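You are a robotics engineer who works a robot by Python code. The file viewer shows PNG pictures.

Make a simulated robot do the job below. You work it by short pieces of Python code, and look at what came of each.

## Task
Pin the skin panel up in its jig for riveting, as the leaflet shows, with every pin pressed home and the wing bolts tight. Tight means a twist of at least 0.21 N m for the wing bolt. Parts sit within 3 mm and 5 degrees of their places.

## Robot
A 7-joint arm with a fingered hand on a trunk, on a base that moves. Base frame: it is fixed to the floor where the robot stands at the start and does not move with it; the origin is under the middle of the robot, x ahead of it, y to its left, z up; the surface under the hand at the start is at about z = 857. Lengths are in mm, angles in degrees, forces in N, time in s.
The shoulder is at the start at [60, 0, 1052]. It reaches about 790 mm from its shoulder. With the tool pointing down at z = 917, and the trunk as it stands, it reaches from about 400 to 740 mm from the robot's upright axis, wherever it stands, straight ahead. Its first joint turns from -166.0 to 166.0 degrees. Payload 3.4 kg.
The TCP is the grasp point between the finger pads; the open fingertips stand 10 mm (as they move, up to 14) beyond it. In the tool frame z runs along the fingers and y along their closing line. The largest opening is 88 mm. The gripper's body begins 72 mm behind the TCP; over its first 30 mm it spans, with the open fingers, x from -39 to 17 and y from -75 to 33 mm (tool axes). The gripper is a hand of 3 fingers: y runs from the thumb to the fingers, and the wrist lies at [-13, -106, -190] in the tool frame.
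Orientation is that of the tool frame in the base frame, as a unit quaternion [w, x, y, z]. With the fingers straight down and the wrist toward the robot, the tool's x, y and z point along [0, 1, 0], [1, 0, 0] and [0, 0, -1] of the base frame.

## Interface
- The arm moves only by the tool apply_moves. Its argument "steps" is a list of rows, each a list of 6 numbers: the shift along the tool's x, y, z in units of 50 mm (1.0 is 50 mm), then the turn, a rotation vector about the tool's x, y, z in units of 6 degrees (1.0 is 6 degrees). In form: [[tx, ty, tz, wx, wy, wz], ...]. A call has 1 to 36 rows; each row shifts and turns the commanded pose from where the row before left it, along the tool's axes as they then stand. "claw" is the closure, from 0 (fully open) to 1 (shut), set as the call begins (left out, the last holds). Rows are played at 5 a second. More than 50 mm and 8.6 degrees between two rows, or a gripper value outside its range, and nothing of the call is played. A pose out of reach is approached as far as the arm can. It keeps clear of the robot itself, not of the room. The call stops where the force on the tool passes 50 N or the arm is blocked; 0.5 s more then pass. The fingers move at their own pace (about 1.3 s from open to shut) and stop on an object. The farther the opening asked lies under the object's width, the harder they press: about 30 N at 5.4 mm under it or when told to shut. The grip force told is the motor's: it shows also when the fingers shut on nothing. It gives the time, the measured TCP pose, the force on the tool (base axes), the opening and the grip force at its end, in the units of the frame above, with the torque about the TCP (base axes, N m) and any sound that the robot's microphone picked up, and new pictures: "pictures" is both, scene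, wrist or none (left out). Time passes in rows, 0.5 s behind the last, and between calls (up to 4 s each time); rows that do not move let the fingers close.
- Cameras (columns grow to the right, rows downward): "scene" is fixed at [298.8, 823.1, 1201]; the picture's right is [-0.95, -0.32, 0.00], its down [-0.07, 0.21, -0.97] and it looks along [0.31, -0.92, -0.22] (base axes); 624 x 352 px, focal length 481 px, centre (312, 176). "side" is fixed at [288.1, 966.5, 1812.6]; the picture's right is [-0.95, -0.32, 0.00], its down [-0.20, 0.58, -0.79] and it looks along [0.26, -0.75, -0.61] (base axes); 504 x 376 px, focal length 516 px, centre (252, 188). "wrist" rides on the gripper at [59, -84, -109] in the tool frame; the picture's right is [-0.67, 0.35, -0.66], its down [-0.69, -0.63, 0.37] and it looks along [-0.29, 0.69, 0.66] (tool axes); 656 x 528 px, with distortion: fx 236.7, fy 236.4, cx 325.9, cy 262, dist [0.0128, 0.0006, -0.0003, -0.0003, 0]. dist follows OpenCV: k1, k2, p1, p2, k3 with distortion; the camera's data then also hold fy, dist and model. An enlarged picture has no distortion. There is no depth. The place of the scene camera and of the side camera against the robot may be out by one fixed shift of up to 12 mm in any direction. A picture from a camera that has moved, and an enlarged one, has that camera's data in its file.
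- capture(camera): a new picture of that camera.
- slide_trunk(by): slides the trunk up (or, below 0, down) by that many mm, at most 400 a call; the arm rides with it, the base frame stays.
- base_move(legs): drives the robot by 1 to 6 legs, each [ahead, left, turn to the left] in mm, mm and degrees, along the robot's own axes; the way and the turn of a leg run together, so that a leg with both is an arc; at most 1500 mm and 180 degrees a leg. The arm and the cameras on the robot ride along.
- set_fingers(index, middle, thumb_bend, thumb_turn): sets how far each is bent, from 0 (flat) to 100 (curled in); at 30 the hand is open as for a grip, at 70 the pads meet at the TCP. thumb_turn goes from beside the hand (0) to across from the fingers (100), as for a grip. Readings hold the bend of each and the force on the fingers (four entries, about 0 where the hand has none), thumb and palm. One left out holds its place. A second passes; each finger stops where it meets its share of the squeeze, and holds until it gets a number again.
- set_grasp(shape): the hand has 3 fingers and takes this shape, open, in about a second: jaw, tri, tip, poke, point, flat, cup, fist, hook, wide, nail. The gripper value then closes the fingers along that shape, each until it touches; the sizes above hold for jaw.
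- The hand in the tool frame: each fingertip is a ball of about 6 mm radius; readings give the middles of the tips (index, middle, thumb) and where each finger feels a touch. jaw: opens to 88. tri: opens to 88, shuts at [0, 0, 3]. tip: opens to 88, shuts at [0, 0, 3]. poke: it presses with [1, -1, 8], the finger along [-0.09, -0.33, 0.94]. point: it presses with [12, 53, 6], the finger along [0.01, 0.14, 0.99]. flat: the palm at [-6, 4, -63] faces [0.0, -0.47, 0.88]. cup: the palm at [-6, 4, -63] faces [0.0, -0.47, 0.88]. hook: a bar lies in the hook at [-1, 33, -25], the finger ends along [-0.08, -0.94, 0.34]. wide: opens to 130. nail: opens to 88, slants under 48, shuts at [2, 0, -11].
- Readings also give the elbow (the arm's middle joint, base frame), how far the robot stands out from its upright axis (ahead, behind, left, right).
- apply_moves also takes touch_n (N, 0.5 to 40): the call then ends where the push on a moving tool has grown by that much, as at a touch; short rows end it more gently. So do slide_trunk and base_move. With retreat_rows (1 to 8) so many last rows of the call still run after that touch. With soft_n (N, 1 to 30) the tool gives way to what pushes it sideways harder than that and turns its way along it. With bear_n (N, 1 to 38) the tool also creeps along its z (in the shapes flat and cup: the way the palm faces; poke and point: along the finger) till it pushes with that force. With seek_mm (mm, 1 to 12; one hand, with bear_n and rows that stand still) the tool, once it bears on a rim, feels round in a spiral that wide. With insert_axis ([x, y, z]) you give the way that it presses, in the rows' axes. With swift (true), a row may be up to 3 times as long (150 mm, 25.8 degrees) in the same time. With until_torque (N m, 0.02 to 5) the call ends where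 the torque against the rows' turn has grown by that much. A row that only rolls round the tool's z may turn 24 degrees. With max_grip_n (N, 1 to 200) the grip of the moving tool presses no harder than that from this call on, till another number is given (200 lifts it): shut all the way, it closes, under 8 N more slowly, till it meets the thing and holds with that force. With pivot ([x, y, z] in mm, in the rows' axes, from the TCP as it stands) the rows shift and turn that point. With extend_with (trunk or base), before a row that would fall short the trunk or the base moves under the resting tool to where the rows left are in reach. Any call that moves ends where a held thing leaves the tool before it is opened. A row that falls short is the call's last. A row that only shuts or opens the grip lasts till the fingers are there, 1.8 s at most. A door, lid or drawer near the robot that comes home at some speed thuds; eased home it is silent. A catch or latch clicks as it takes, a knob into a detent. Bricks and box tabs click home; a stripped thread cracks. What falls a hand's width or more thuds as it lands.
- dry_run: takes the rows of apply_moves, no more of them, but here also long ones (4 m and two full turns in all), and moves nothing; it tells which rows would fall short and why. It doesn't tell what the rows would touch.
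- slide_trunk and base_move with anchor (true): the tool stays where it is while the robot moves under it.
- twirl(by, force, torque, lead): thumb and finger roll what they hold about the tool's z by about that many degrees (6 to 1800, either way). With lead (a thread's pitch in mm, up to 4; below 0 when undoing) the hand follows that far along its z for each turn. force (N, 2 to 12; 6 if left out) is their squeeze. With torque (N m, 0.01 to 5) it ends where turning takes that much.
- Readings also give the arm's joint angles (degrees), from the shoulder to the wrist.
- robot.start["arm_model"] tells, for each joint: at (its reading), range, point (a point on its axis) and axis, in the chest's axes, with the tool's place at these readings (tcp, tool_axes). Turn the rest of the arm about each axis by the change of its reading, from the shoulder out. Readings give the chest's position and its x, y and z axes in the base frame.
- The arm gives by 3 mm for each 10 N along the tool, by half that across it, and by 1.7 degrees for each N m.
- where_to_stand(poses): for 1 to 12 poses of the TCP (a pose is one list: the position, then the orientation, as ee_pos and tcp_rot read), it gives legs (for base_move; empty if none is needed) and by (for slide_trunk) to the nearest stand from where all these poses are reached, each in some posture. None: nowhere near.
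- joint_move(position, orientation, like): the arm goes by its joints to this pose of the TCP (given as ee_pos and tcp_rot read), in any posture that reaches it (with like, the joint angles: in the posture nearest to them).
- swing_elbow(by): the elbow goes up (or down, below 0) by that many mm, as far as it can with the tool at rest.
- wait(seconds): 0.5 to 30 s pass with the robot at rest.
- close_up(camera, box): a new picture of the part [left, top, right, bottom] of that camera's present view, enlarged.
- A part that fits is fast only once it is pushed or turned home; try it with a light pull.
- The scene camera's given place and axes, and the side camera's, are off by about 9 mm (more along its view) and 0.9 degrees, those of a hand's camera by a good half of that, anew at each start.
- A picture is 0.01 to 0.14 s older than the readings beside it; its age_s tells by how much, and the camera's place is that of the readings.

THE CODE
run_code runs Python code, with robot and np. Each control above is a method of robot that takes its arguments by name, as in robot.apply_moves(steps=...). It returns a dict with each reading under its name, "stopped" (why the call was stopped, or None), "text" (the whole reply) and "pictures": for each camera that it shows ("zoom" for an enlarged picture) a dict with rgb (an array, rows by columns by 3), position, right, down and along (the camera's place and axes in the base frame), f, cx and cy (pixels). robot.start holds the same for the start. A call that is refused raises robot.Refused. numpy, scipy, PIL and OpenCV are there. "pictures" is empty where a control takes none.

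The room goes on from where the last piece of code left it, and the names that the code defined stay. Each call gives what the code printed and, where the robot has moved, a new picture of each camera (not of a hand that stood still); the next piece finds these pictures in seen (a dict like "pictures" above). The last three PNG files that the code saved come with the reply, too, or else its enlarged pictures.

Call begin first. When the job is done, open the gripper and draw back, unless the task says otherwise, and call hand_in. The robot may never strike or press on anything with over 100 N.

Request:
begin()

```text
The code runs in /workdir/runs/start0.
clock: 0.0
ee_pos: [462.0, -53.0, 1112.7]
tcp_rot: [0.0, 0.708, 0.706, 0.0]
ft_force: [0.5, 0.4, -0.3]
moment: [0.03, -0.01, -0.02]
grip_width: 87.5
grasp_force: 0.0
shape: jaw
bend: [30.0, 30.0, 30.0, 97.0]
finger forces: [0.1, 0.0, 0.1, 0.0, 0.1, 0.1]
fingertips: [[5.2, 49.3, 1.9], [-9.3, 49.6, 3.3], [0.3, -49.8, 1.0]]
joint angles: [6.6, -9.4, -5.3, 107.8, 8.9, 45.6, -16.2]
elbow: [50.2, -1.2, 1312.6]
trunk travel left (down, up): [-525.0, 65.0]
robot x, y, heading: [0.7, 0.8, 0.2]
stands out: [526.0, 245.0, 239.0, 236.0]
chest position: [0.4, 0.5, 1052.1]
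chest axes: [[1.0, 0.0, 0.0005], [0.0, 1.0, -0.0005], [-0.0005, 0.0005, 1.0]]
at 0 s; pictures: scene, wrist, side
```

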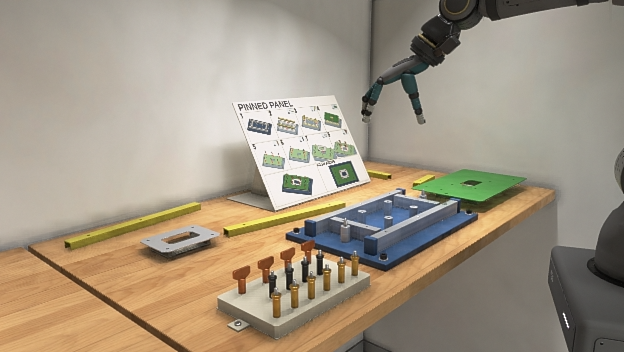

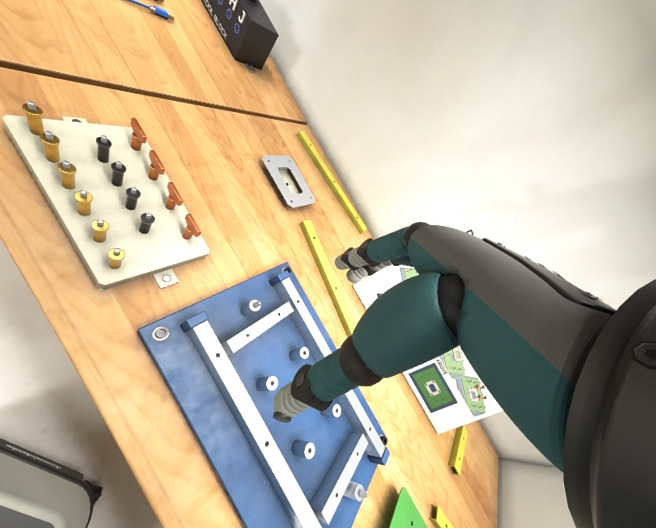

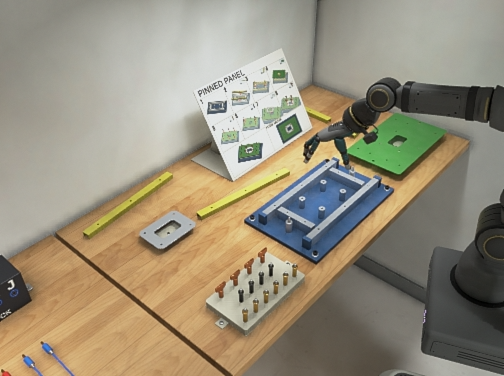

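```python
import time
from PIL import Image
print(robot.start.keys())
print(robot.start['arm_model'])
def save(p,name):
    Image.fromarray(p['rgb']).save(name)
r=robot.close_up(camera='scene',box=[225,90,385,215]); save(r['pictures']['zoom'],'a.png')
print(r['text'])
r=robot.close_up(camera='side',box=[185,45,325,185]); save(r['pictures']['zoom'],'b.png')
print({k:v for k,v in r['pictures']['zoom'].items() if k!='rgb'}, r['pictures']['zoom']['rgb'].shape)
```

```text
dict_keys(['stopped', 'text', 'clock', 'ee_pos', 'tcp_rot', 'ft_force', 'moment', 'grip_width', 'grasp_force', 'shape', 'bend', 'finger forces', 'fingertips', 'joint angles', 'elbow', 'trunk travel left (down, up)', 'robot x, y, heading', 'stands out', 'chest position', 'chest axes', 'pictures', 'arm_model'])
{'at': [6.57, -9.38, -5.26, 107.77, 8.91, 45.57, -16.21], 'range': [[-164.0, 164.0], [-84.0, 118.0], [-147.0, 147.0], [2.0, 147.0], [-164.0, 164.0], [-115.0, 115.0], [-172.0, 172.0]], 'point': [[60.5, -0.4, -153.2], [60.6, -0.5, 0.3], [47.9, 0.9, 77.4], [51.6, -2.7, 262.8], [152.7, -24.1, 282.0], [357.4, -66.2, 250.9], [399.5, -66.1, 195.0]], 'axis': [[-0.0005, 0.0005, -1.0], [0.1143, 0.9934, 0.0004], [-0.1614, 0.0182, 0.9867], [0.2037, 0.9789, 0.0153], [0.9688, -0.1993, -0.1472], [0.2231, 0.9602, 0.1683], [0.6013, 0.0003, -0.799]], 'slides': [False, False, False, False, False, False, False], 'tcp': [463.2, -53.4, 61.1], 'tool_axes': [[0.0, 1.0, 0.0004], [1.0, 0.0, -0.0006], [-0.0006, 0.0004, -1.0]]}
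2.82 times; it has an f, cx and cy of its own
{'position': array([ 288.1,  966.5, 1812.6]), 'right': array([-0.9458, -0.3248,  0.    ]), 'down': array([-0.1977,  0.5758, -0.7933]), 'along': array([ 0.2577, -0.7503, -0.6088]), 'f': 1387.2, 'cx': 243.9, 'cy': 384.1, 'age_s': 0.036} (376, 504, 3)
at 0 s; pictures: a.png, b.png
```

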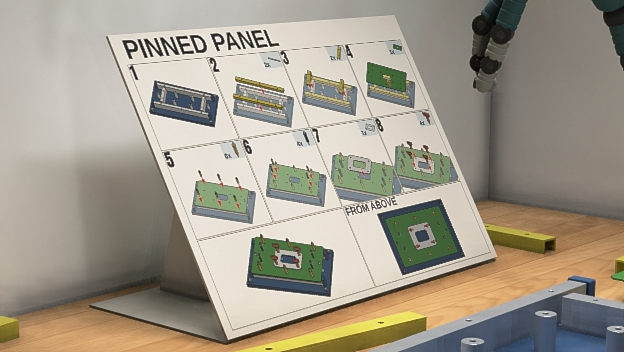

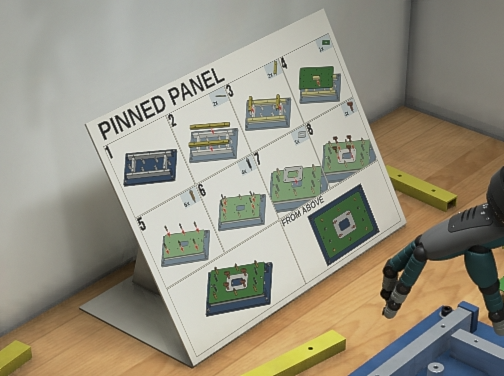

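```python
def zoom(cam,box,name=None):
    r=robot.close_up(camera=cam,box=[int(b) for b in box]); p=r['pictures']['zoom']
    if name: save(p,name)
    return p
import cv2
def big(p,name,s=2):
    im=cv2.resize(p['rgb'],None,fx=s,fy=s,interpolation=cv2.INTER_CUBIC); Image.fromarray(im).save(name)
big(zoom('scene',[240,100,305,140]),'a.png')
big(zoom('scene',[290,98,355,138]),'b.png')
big(zoom('scene',[255,132,320,172]),'c.png')
```

```text
at 0 s; pictures: a.png, b.png, c.png
```

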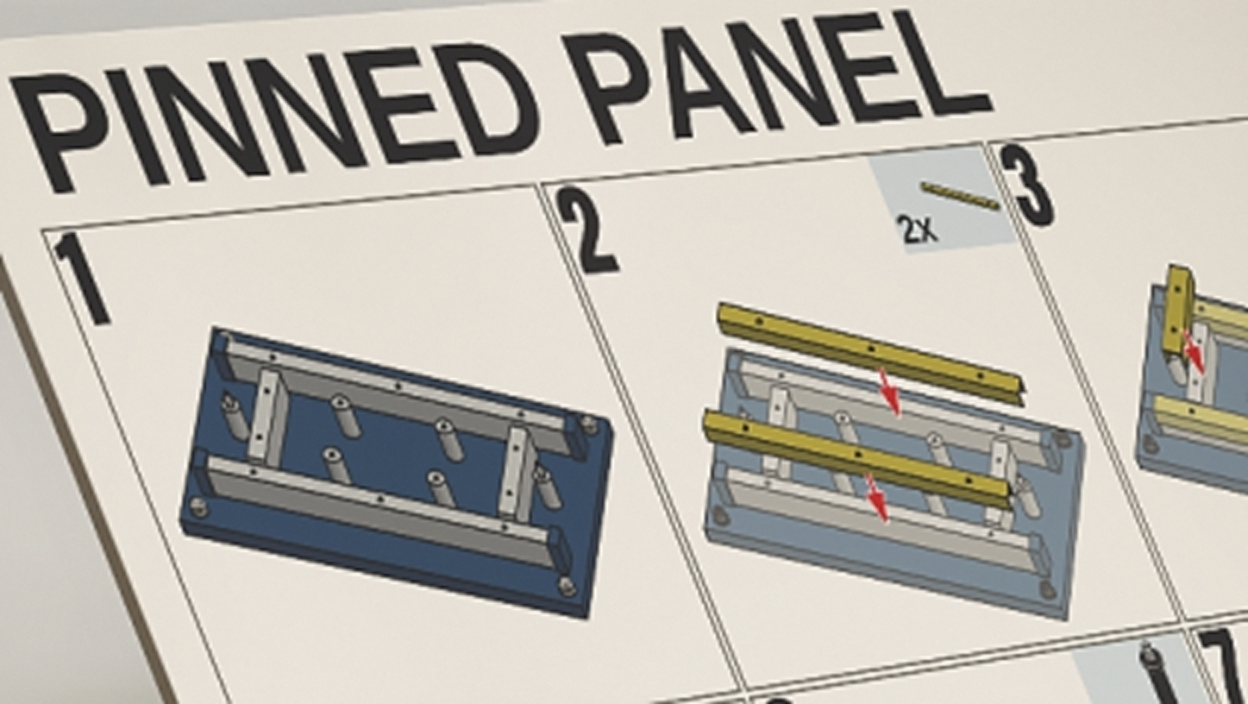

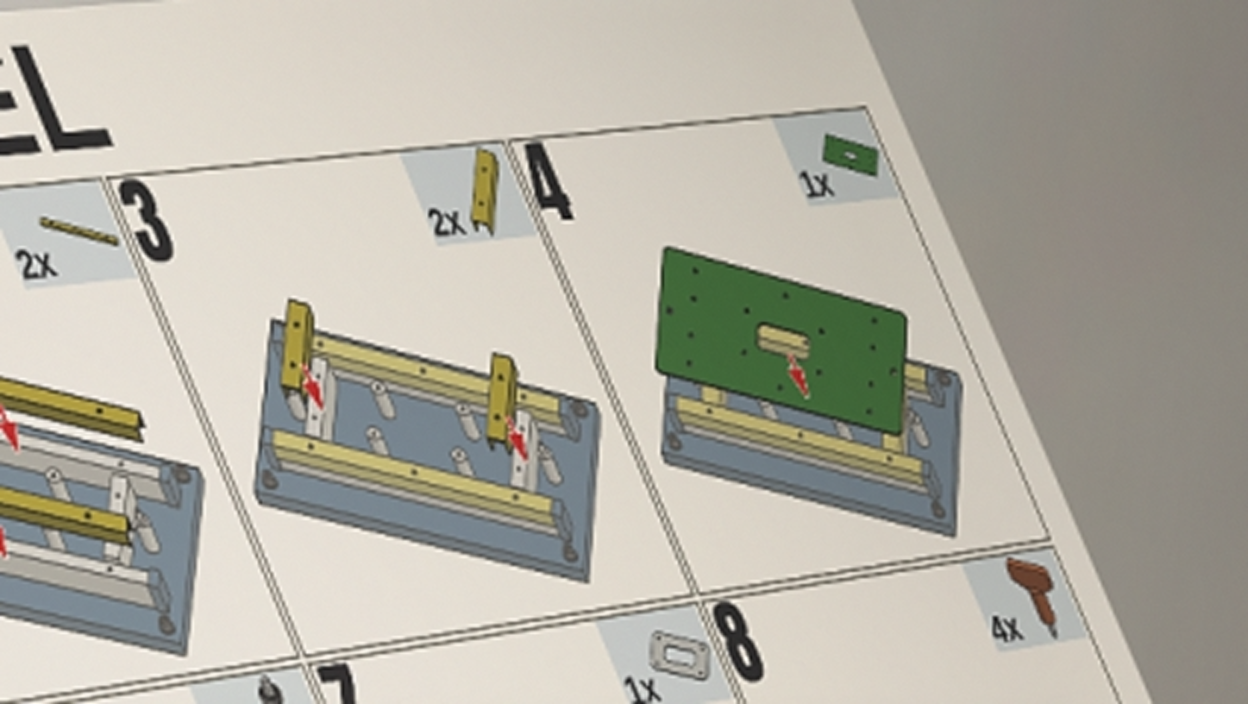

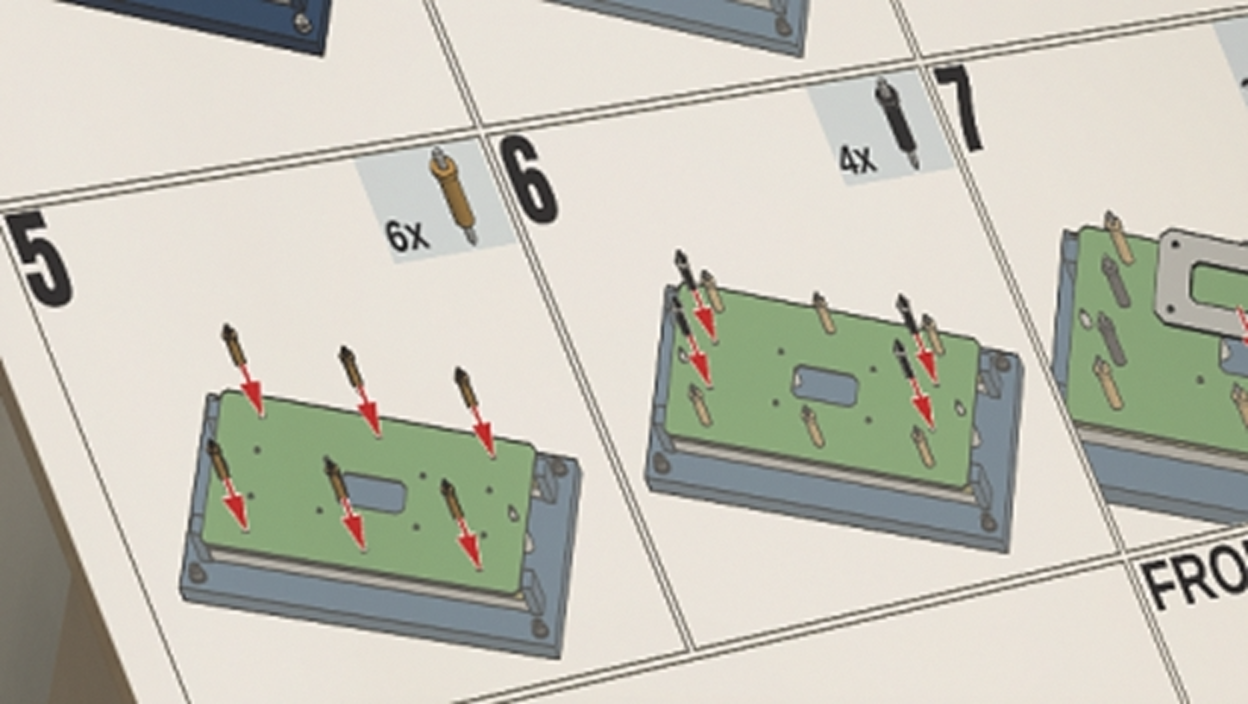

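```python
big(zoom('scene',[300,128,365,168]),'a.png')
big(zoom('scene',[268,165,333,205]),'b.png')
big(zoom('scene',[310,155,375,195]),'c.png')
```

```text
at 0 s; pictures: a.png, b.png, c.png
```

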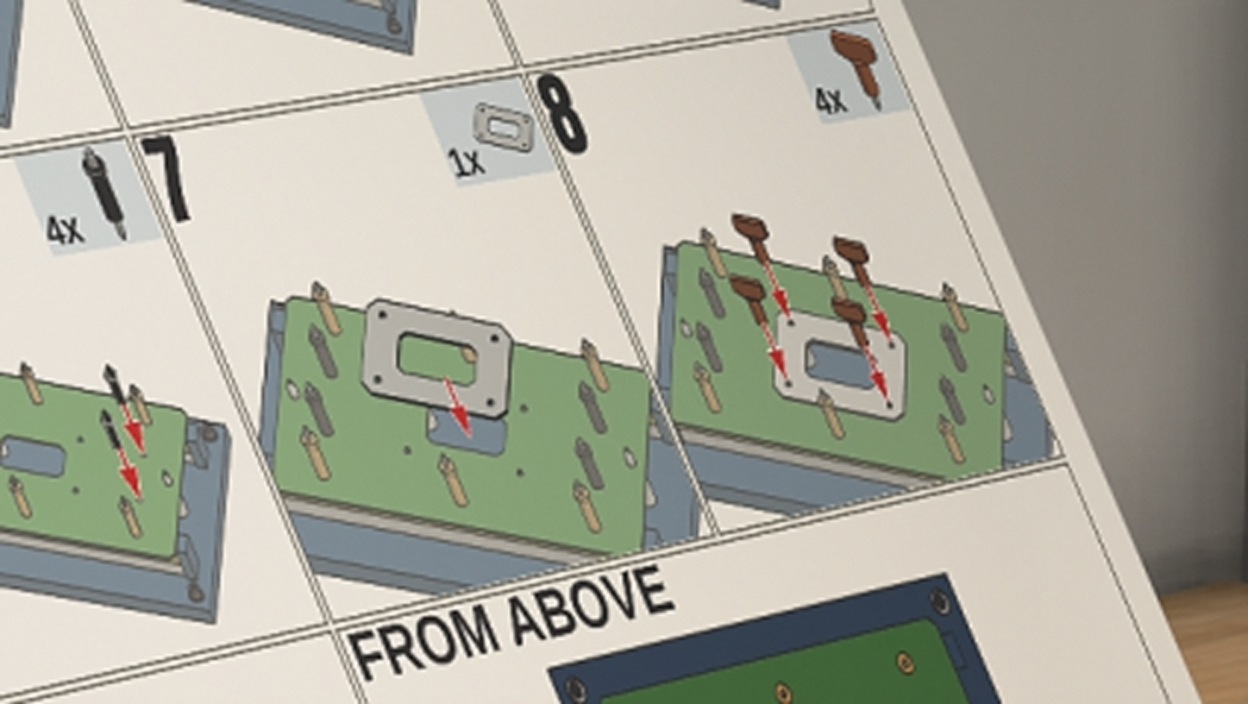

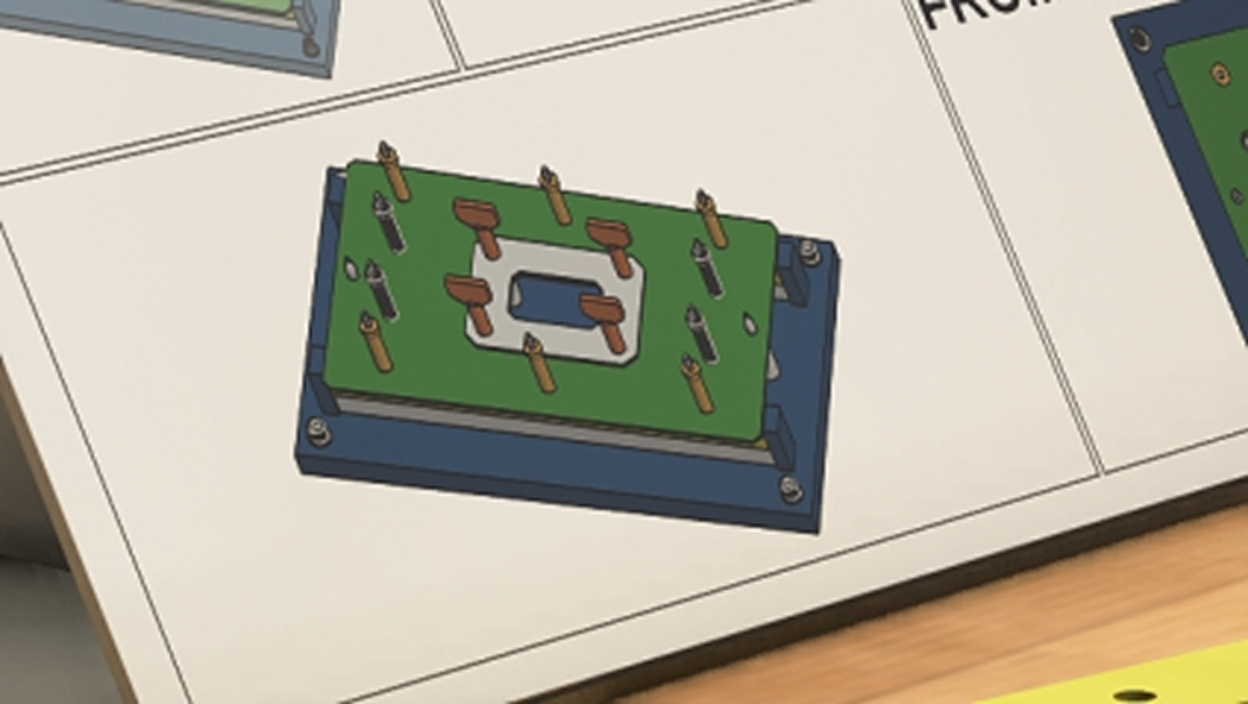

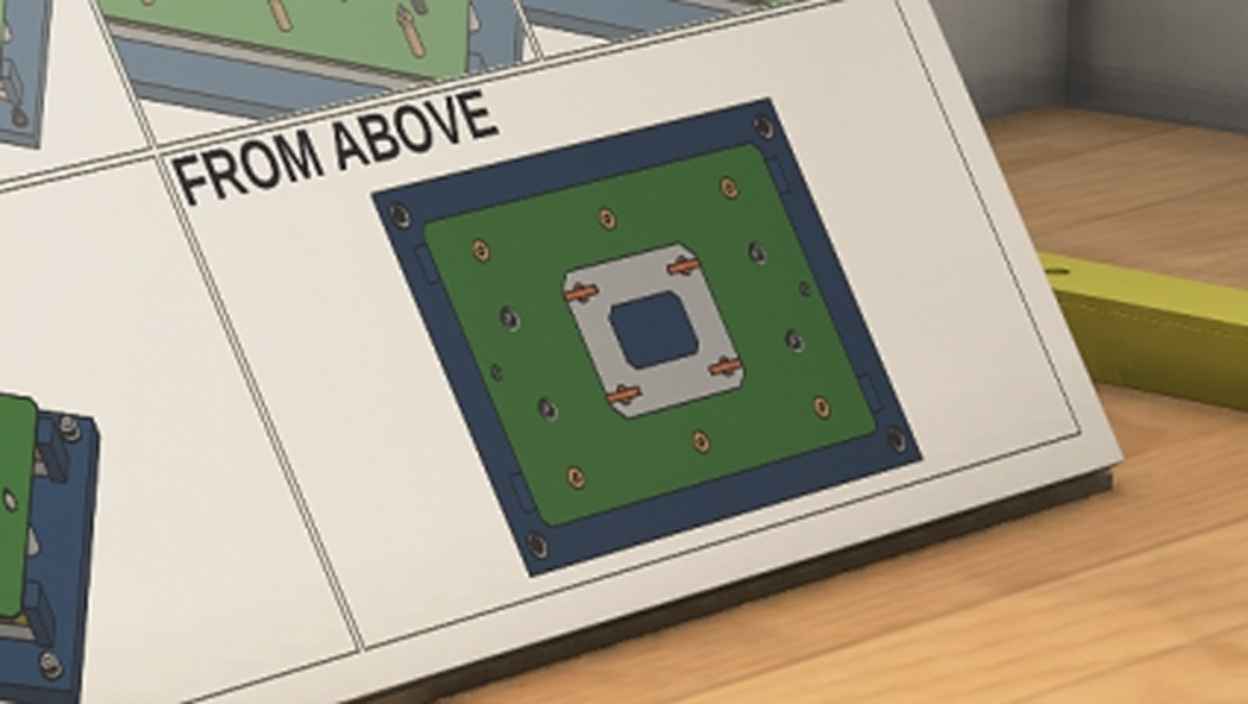

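```python
big(zoom('scene',[275,175,485,285]),'a.png')
big(zoom('scene',[210,235,380,345]),'b.png')
big(zoom('scene',[355,150,540,225]),'c.png')
```

```text
at 0 s; pictures: a.png, b.png, c.png
```

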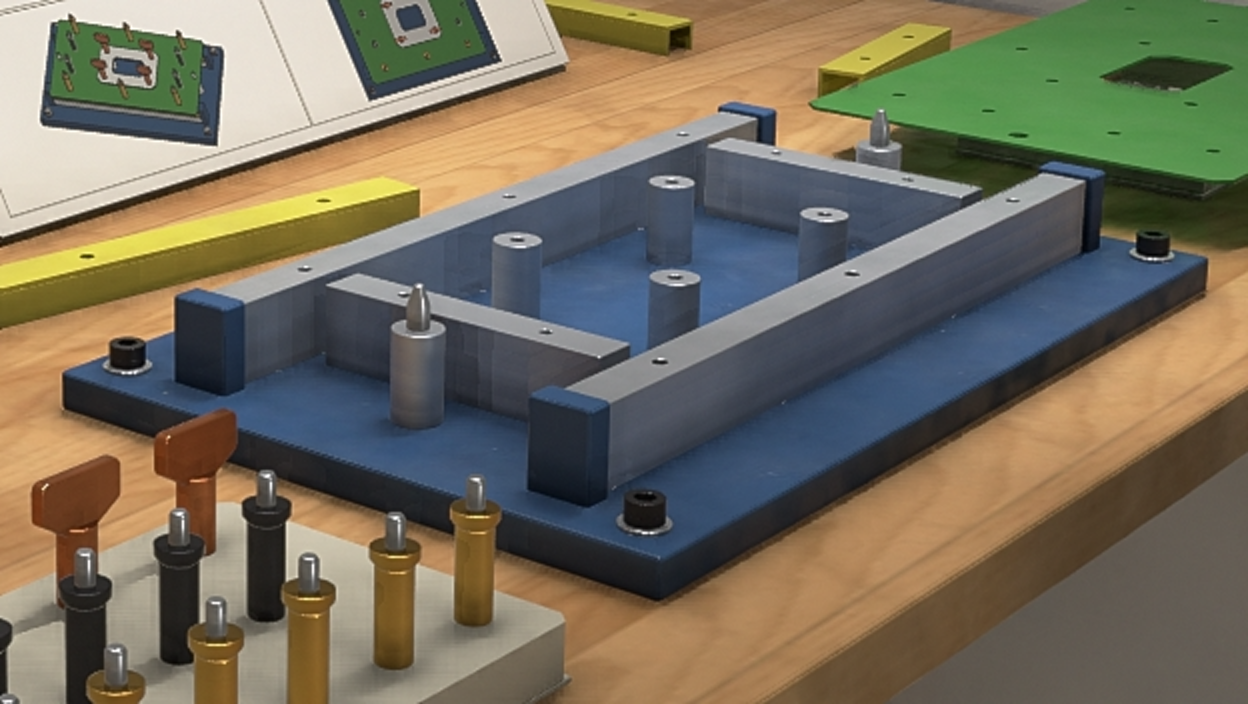

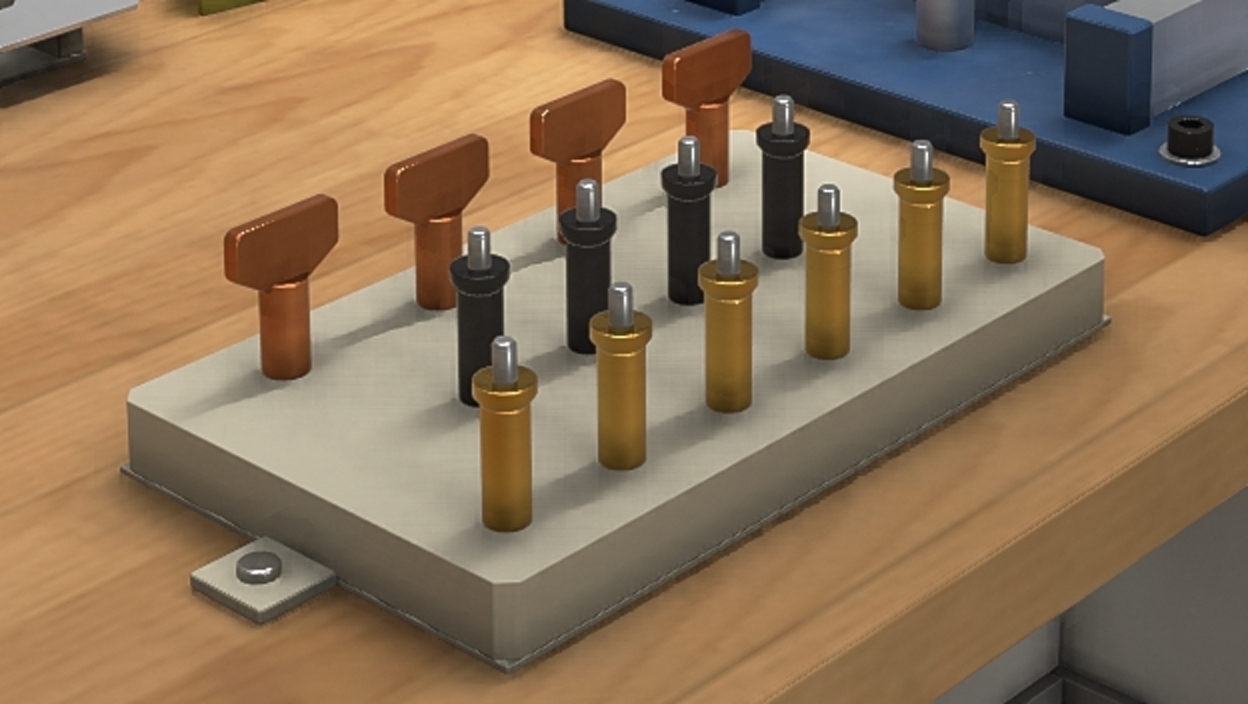

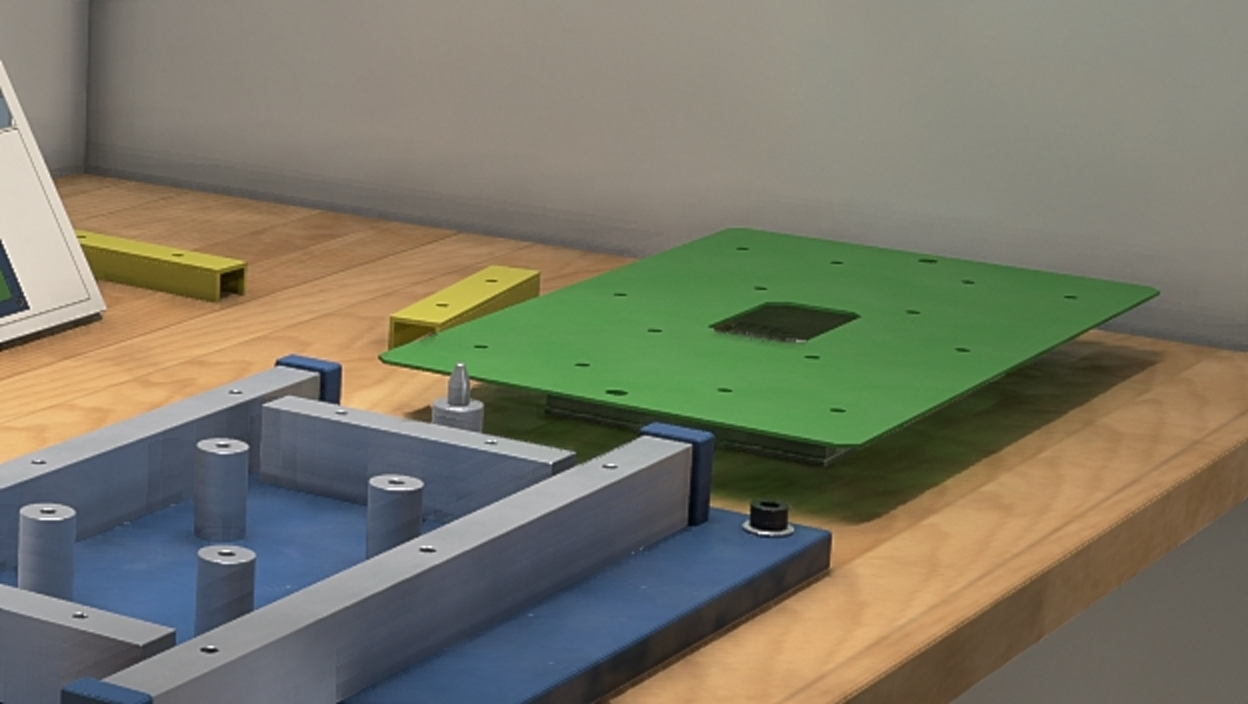

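```python
big(zoom('side',[235,145,405,275]),'a.png')
big(zoom('side',[295,85,470,200]),'b.png')
big(zoom('side',[70,150,300,275]),'c.png')
```

```text
at 0 s; pictures: a.png, b.png, c.png
```

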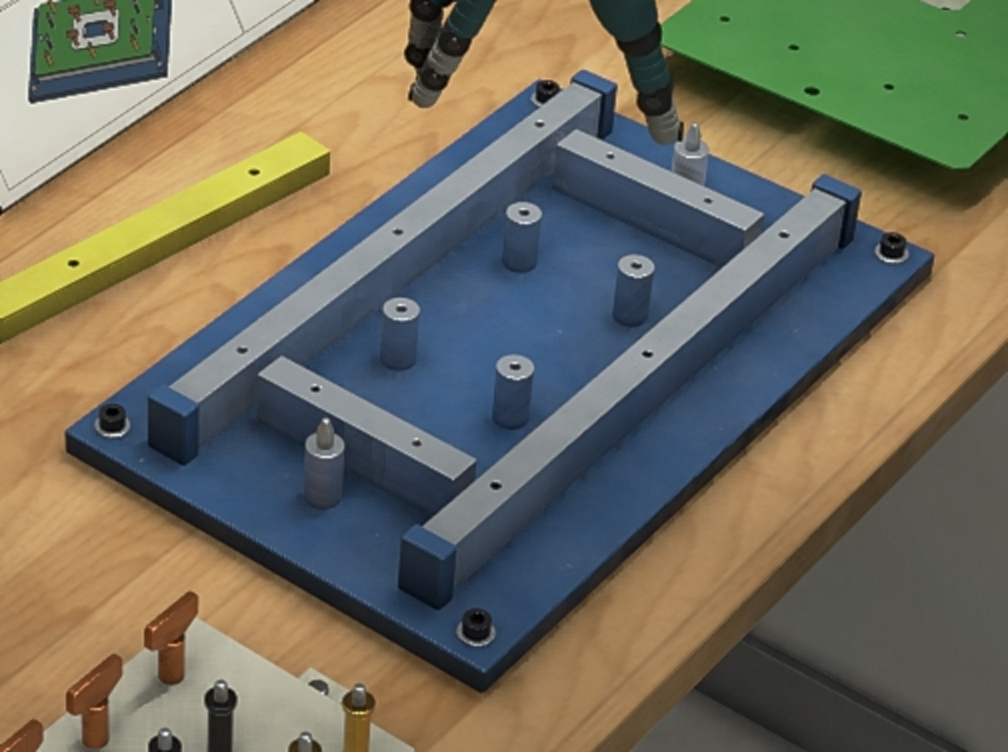

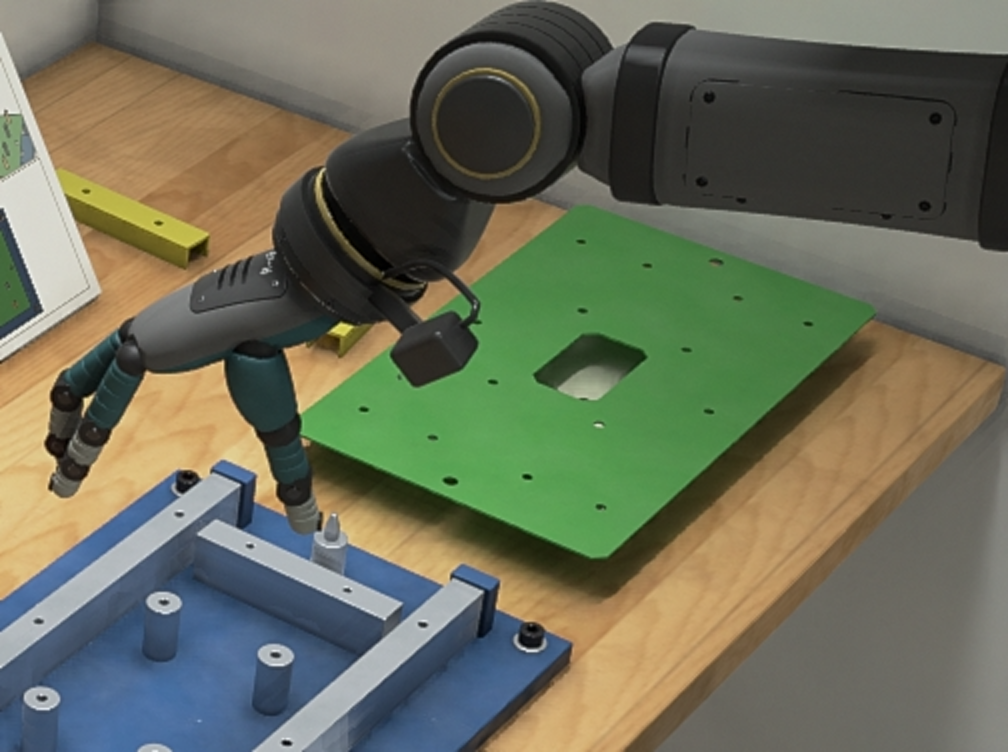

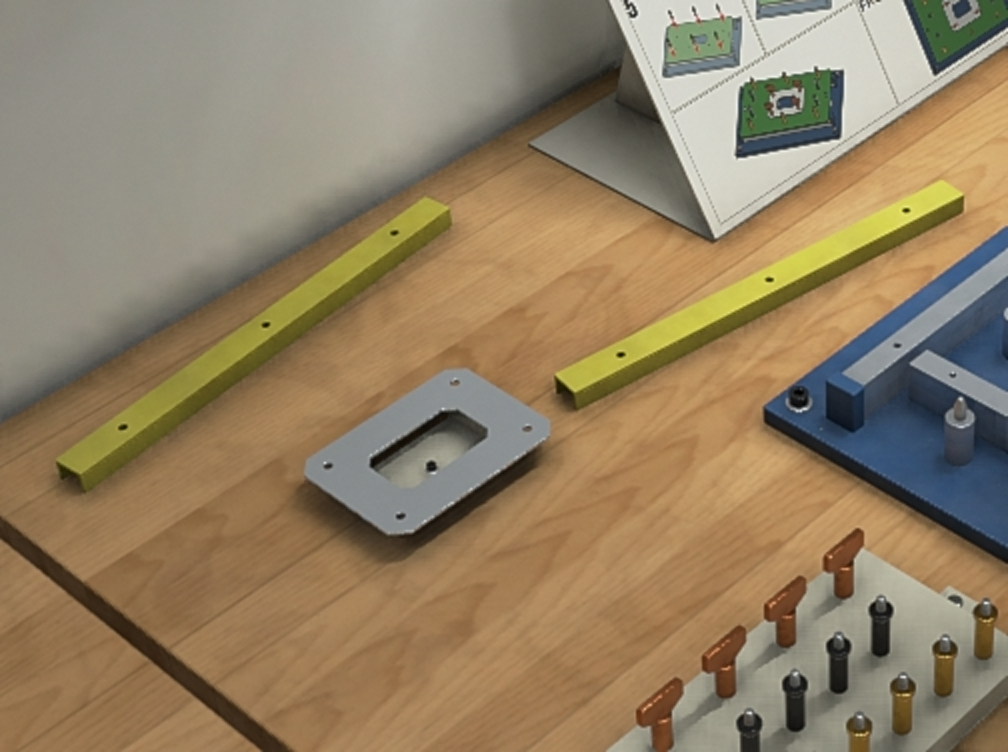

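```python
from scipy.spatial.transform import Rotation as Rot
np.set_printoptions(precision=2,suppress=True,linewidth=160)
def ray(p,u,v):
    x=(u-p['cx'])/p['f']; y=(v-p['cy'])/p.get('fy',p['f'])
    if 'dist' in p and p['dist'] is not None:
        K=np.array([[p['f'],0,p['cx']],[0,p.get('fy',p['f']),p['cy']],[0,0,1.]])
        x,y=cv2.undistortPoints(np.array([[[u,v]]],float),K,np.array(p['dist'],float))[0,0]
    d=np.array(p['along'])+x*np.array(p['right'])+y*np.array(p['down'])
    return np.array(p['position'],float),d/np.linalg.norm(d)
def onz(p,u,v,z):
    o,d=ray(p,u,v); return o+d*(z-o[2])/d[2]
def tri(rays):
    A=np.zeros((3,3));b=np.zeros(3)
    for o,d in rays:
        M=np.eye(3)-np.outer(d,d);A+=M;b+=M@o
    X=np.linalg.solve(A,b)
    return X,[float(np.linalg.norm(np.cross(X-o,d))) for o,d in rays]
P=robot.start['pictures']
for k in P: print(k,{a:b for a,b in P[k].items() if a!='rgb'})
sc,sd,wr=P['scene'],P['side'],P['wrist']
for n,(u,v,z) in dict(long1a=(87,235,870),long1b=(170,174,870),long2a=(198,214,870),long2b=(288,170,870),doubler=(167,230,880),jigFL=(316,262,869),jigBL=(246,218,869),jigFR=(393,188,869),skin=(397,141,885),short1=(328,118,870),short2=(353,137,870),leafL=(233,181,857),leafR=(312,127,857),rack1=(246,335,857),rack2=(305,276,857),tablecorner=(470,140,857),edge=(229,375,857)).items():
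    print(n,onz(sd,u,v,z))
print(robot.start['text'])
```

```text
scene {'position': array([ 298.8,  823.1, 1201. ]), 'right': array([-0.95, -0.32,  0.  ]), 'down': array([-0.07,  0.21, -0.97]), 'along': array([ 0.31, -0.92, -0.22]), 'f': 481.2, 'cx': 312.0, 'cy': 176.0, 'age_s': 0.031}
wrist {'position': array([ 378.8,    6.3, 1221.8]), 'right': array([ 0.35, -0.67,  0.66]), 'down': array([-0.63, -0.69, -0.37]), 'along': array([ 0.69, -0.29, -0.66]), 'f': 236.7, 'cx': 325.9, 'cy': 262.0, 'fy': 236.4, 'dist': array([ 0.01,  0.  , -0.  , -0.  ,  0.  ]), 'model': 'radial', 'age_s': 0.037}
side {'position': array([ 288.1,  966.5, 1812.6]), 'right': array([-0.95, -0.32,  0.  ]), 'down': array([-0.2 ,  0.58, -0.79]), 'along': array([ 0.26, -0.75, -0.61]), 'f': 516.5, 'cx': 252.0, 'cy': 188.0, 'age_s': 0.036}
long1a [1038.11  144.11  870.  ]
long1b [ 951.3 -180.   870. ]
long2a [791.75 -32.22 870.  ]
long2b [ 610.33 -319.71  870.  ]
doubler [838.36  66.15 880.  ]
jigFL [434.62  41.72 869.  ]
jigBL [658.7  -60.97 869.  ]
jigFR [ 287.33 -333.84  869.  ]
skin [ 305.68 -578.68  885.  ]
short1 [ 561.36 -680.94  870.  ]
short2 [ 452.06 -580.61  870.  ]
leafL [ 759.74 -225.75  857.  ]
leafR [ 605.66 -621.56  857.  ]
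rack1 [531.32 299.36 857.  ]
rack2 [451.18  85.96 857.  ]
tablecorner [  68.21 -713.87  857.  ]
edge [531.52 404.06 857.  ]
clock: 0.0
ee_pos: [462.0, -53.0, 1112.7]
tcp_rot: [0.0, 0.708, 0.706, 0.0]
ft_force: [0.5, 0.4, -0.3]
moment: [0.03, -0.01, -0.02]
grip_width: 87.5
grasp_force: 0.0
shape: jaw
bend: [30.0, 30.0, 30.0, 97.0]
finger forces: [0.1, 0.0, 0.1, 0.0, 0.1, 0.1]
fingertips: [[5.2, 49.3, 1.9], [-9.3, 49.6, 3.3], [0.3, -49.8, 1.0]]
joint angles: [6.6, -9.4, -5.3, 107.8, 8.9, 45.6, -16.2]
elbow: [50.2, -1.2, 1312.6]
trunk travel left (down, up): [-525.0, 65.0]
robot x, y, heading: [0.7, 0.8, 0.2]
stands out: [526.0, 245.0, 239.0, 236.0]
chest position: [0.4, 0.5, 1052.1]
chest axes: [[1.0, 0.0, 0.0005], [0.0, 1.0, -0.0005], [-0.0005, 0.0005, 1.0]]
at 0 s; pictures: none, as the robot has not moved
```

```python
zs=zoom('scene',[275,175,485,285]); zd=zoom('side',[235,145,405,275])
pts={'boltFL':((646,497),(477,618)),'boltBL':((127,343),(112,411)),'boltFR':((1153,235),(891,238)),
'cornerFLtop':((657,560),(483,672)),'cornerFLbot':((657,598),(483,691)),
'hF1':((659,361),(495,485)),'hF2':((851,272),(647,353)),'hF3':((1012,200),(783,234)),
'hB1':((304,268),(242,349)),'hB2':((508,196),(397,231)),'hB3':((682,133),(539,123)),
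'dowL':((419,285),(324,419)),'dowR':((880,110),(695,124)),
'p1':((674,277),(514,366)),'p2':((517,239),(400,308)),'p3':((824,214),(636,265)),'p4':((671,181),(524,212)),
'sL1':((545,331),(416,442)),'sL2':((404,294),(315,388)),'sR1':((907,179),(707,200)),'sR2':((776,152),(610,155))}
for k,(a,b) in pts.items():
    print(k,*tri([ray(zs,a[0]/2,a[1]/2),ray(zd,b[0]/2,b[1]/2)]))
save(wr,'w0.png')
big(zoom('wrist',[130,250,410,528]),'a.png')
big(zoom('side',[370,130,504,376]),'b.png')
```

```text
boltFL [442.54   1.38 864.36] [2.965193720706507, 2.9651937207064987]
boltBL [644.06 -81.59 863.89] [3.1316246905976133, 3.131624690597623]
boltFR [ 301.84 -347.67  861.3 ] [4.145853138202553, 4.145853138202552]
cornerFLtop [434.38  22.86 853.55] [2.470699297270922, 2.4706992972711053]
cornerFLbot [433.83  22.14 841.04] [2.2264652981413926, 2.226465298141438]
hF1 [451.41 -65.42 884.93] [3.0663562050739834, 3.0663562050740505]
hF2 [ 403.11 -183.26  884.8 ] [3.1084778556651402, 3.1084778556651744]
hF3 [ 354.94 -303.05  883.23] [3.597386162739025, 3.597386162739072]
hB1 [ 590.94 -122.63  885.  ] [3.1671120025798833, 3.1671120025796973]
hB2 [ 543.36 -240.88  884.03] [3.444975259395221, 3.4449752593952434]
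hB3 [ 495.07 -359.29  883.98] [3.572232021342724, 3.5722320213427117]
dowL [533.65 -65.7  902.19] [3.6455747897104467, 3.645574789710506]
dowR [ 412.92 -361.08  900.67] [3.4701028962063516, 3.470102896206235]
p1 [ 461.7  -150.38  886.78] [3.326582601752745, 3.326582601752741]
p2 [ 525.01 -176.1   887.03] [3.5601842951280767, 3.5601842951281553]
p3 [ 421.25 -249.1   886.23] [3.3462805800059865, 3.346280580005981]
p4 [ 484.66 -274.36  886.61] [3.3393528163216395, 3.3393528163216546]
sL1 [493.44 -83.19 884.79] [3.1216186729025877, 3.1216186729023963]
sL2 [ 549.04 -105.79  884.89] [3.248524299433409, 3.2485242994332255]
sR1 [ 397.03 -319.5   883.45] [3.5841985648356656, 3.584198564835646]
sR2 [ 452.88 -342.76  883.67] [3.6184624426502268, 3.6184624426503635]
at 0 s; pictures: w0.png, a.png, b.png
```

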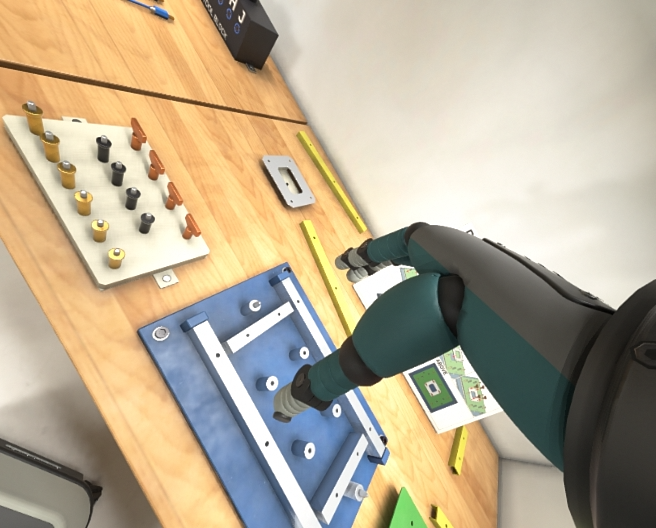

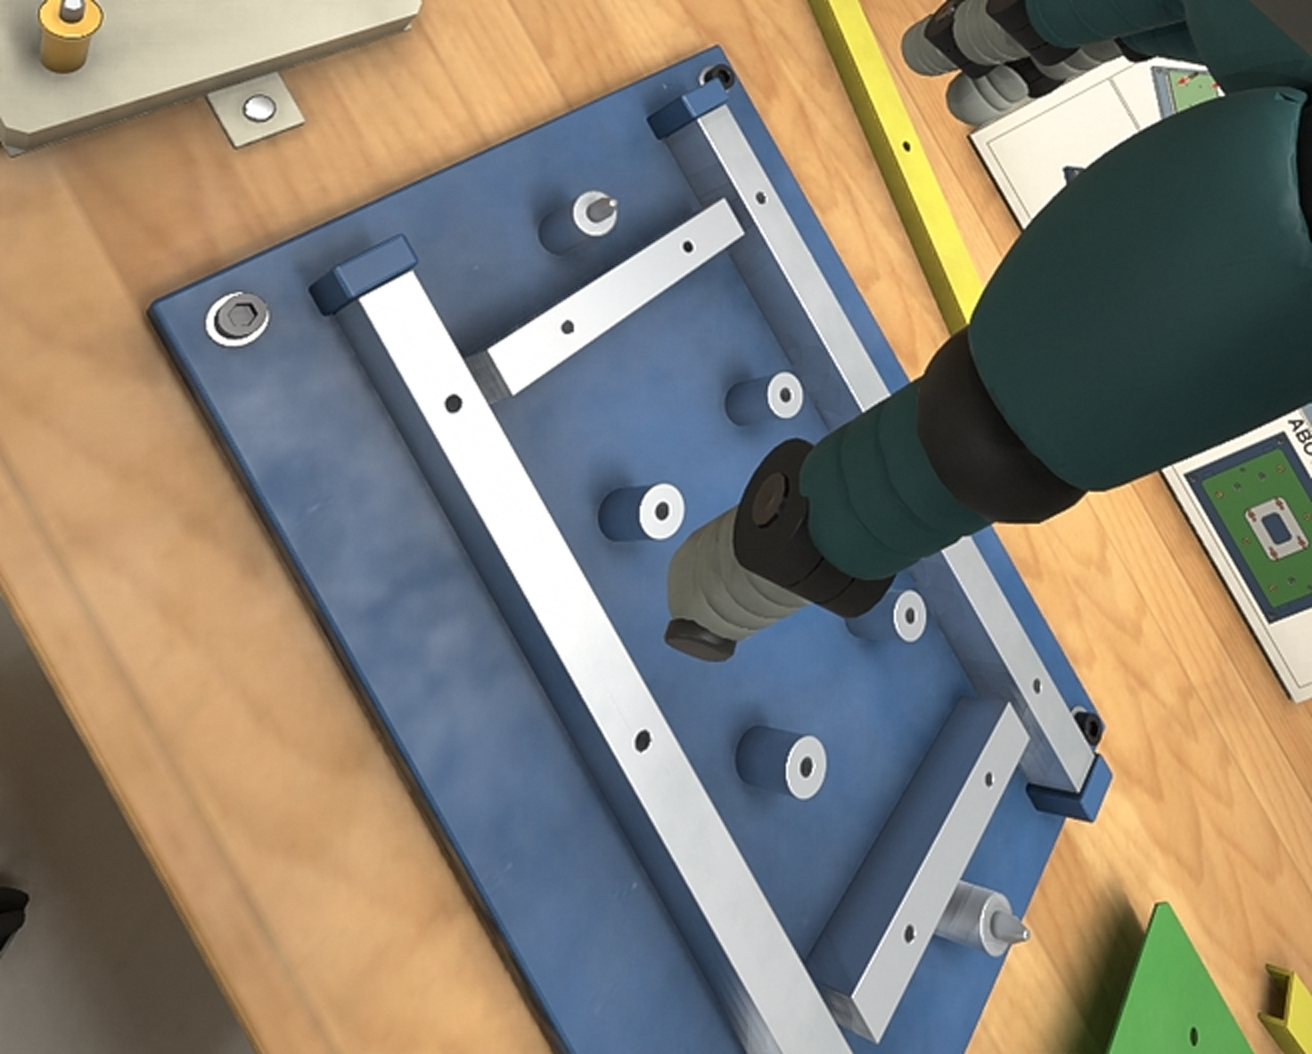

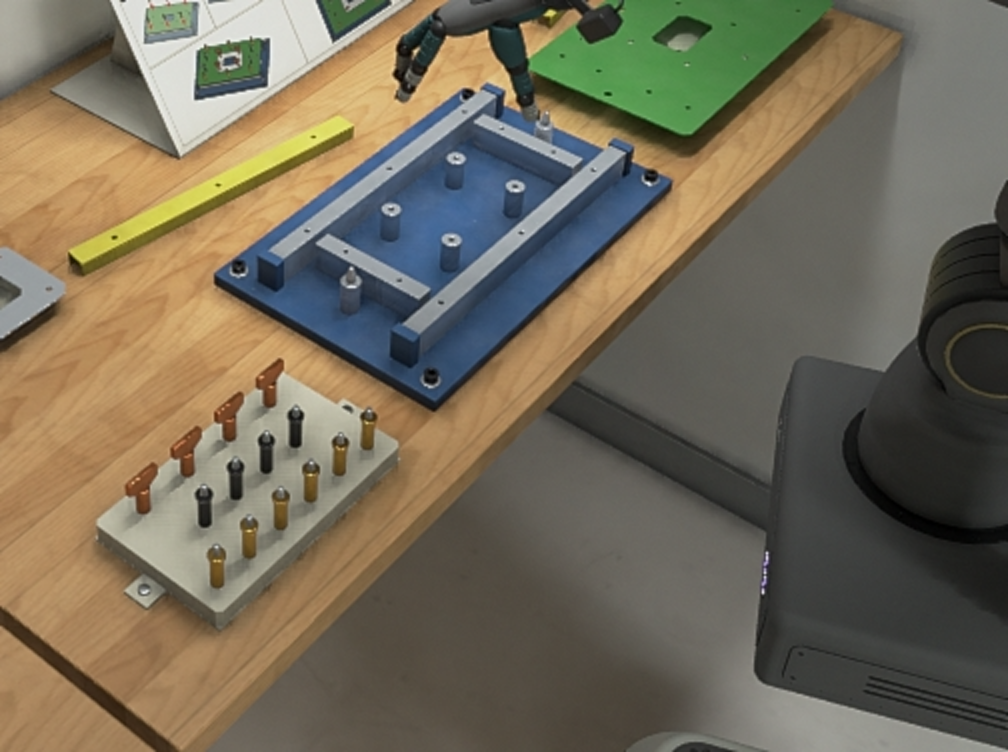

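```python
z1=zoom('side',[300,200,504,376]);big(z1,'a.png')
z2=zoom('scene',[420,170,624,352]);big(z2,'b.png')
z3=zoom('wrist',[0,330,230,528]);big(z3,'c.png',1)
```

```text
at 0 s; pictures: a.png, b.png, c.png
```

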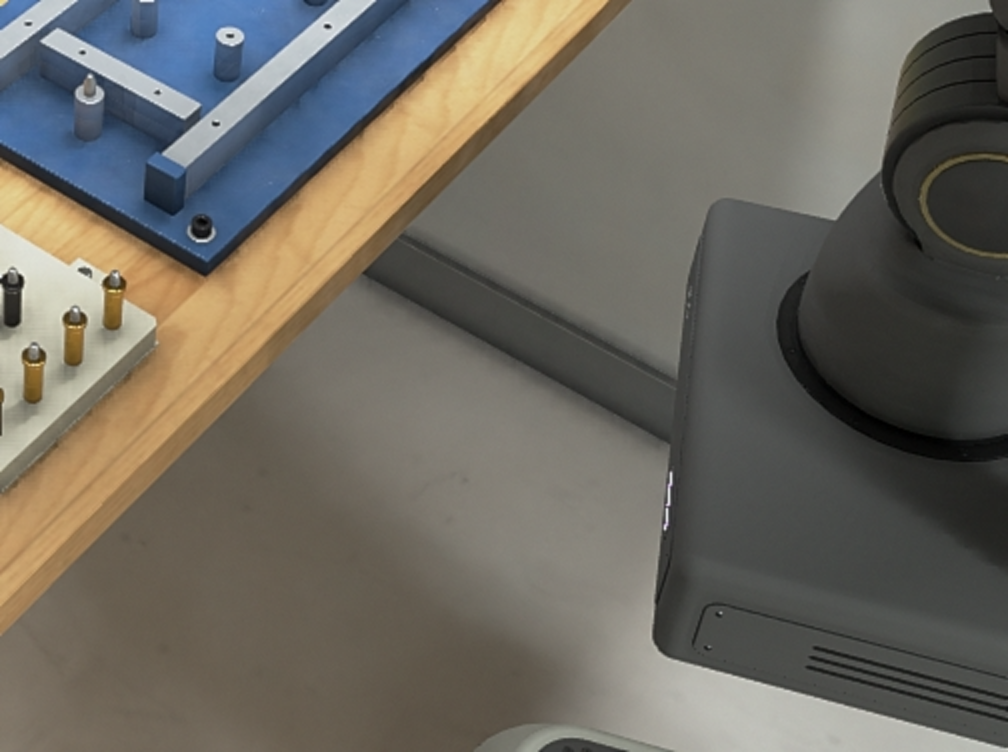

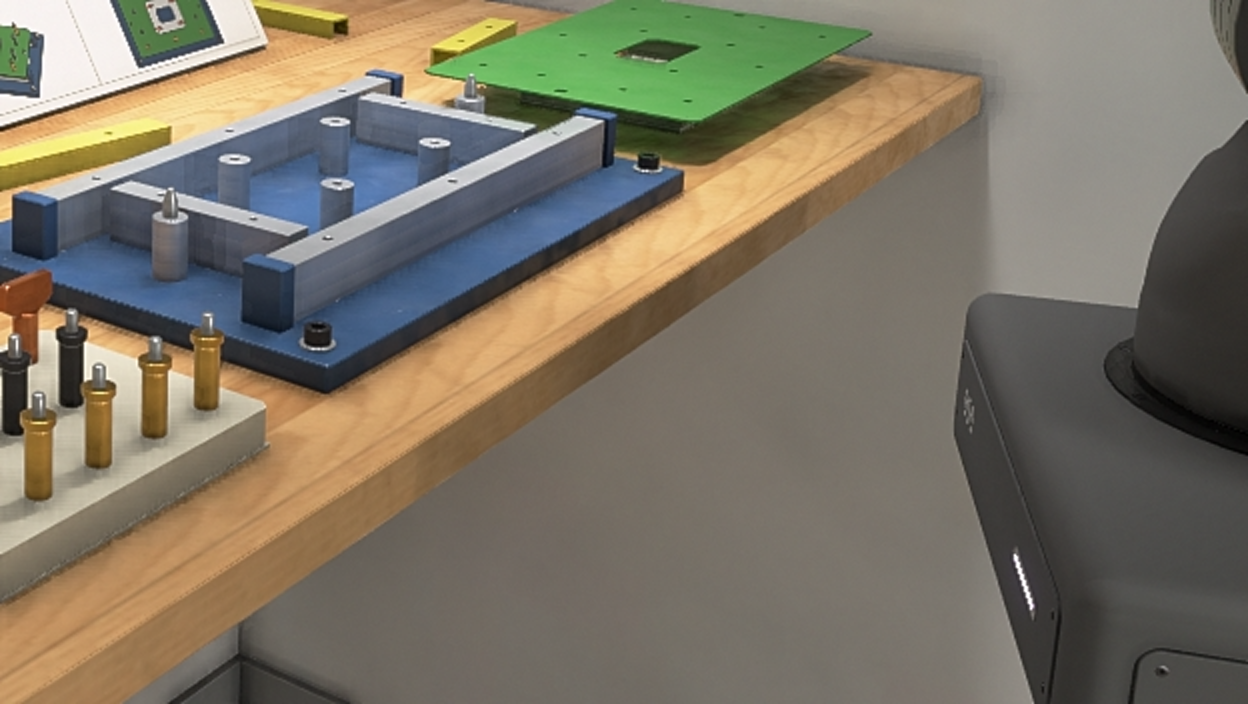

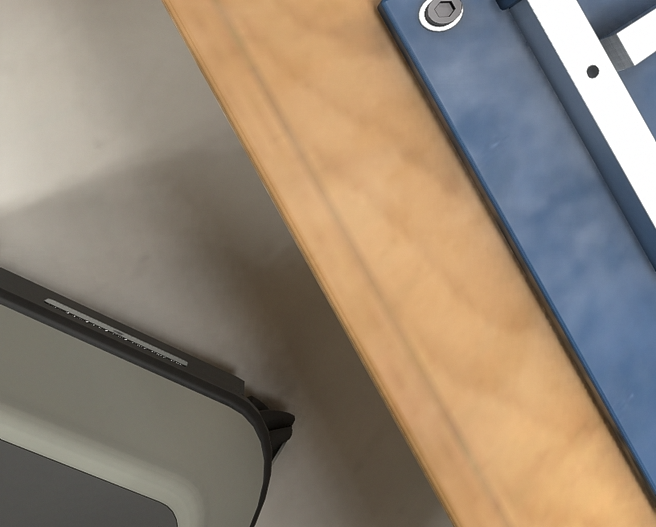

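```python
print(tri([ray(z1,715/2,203/2),ray(z2,975/2,298/2)]))
print(tri([ray(z1,672/2,565/2),ray(z2,1068/2,585/2)]))
print(tri([ray(z1,668/2,500/2),ray(z2,1024/2,582/2)]))
for a in [(0,595),(330,262),(610,0)]: print(onz(z1,a[0]/2,a[1]/2,841))
print(onz(z2,980/2,77/2,841), onz(z1,365/2,275/2,0),onz(z1,668/2,442/2,0))
print(onz(z3,250,410,200),onz(z3,0,280,200),onz(z3,290,420,60))
print(onz(sd,57,236,841),onz(sd,229,375,841),onz(sd,312,86,841),onz(sd,470,140,841))
```

```text
(array([150.66, -98.65, 878.91]), [2.8917949639112095, 2.891794963911133])
(array([157.68, 183.21, 881.02]), [1.50322915011027, 1.5032291501102006])
(array([156.35, 107.09, 841.69]), [2.599456473332638, 2.5994564733326193])
[484.86 282.82 841.  ]
[367.21 -13.04 841.  ]
[ 229.57 -329.85  841.  ]
[  61.47 -714.53  841.  ] [ 394.39 -853.55    0.  ] [  52.36 -716.92   -0.  ]
[ 236.16 -152.45  200.  ] [245.72  87.36 200.  ] [ 221.68 -216.06   60.  ]
[1137.11  149.16  841.  ] [535.59 394.65 841.  ] [ 689.67 -971.26  841.  ] [  64.53 -742.    841.  ]
at 0 s; pictures: none, as the robot has not moved
```

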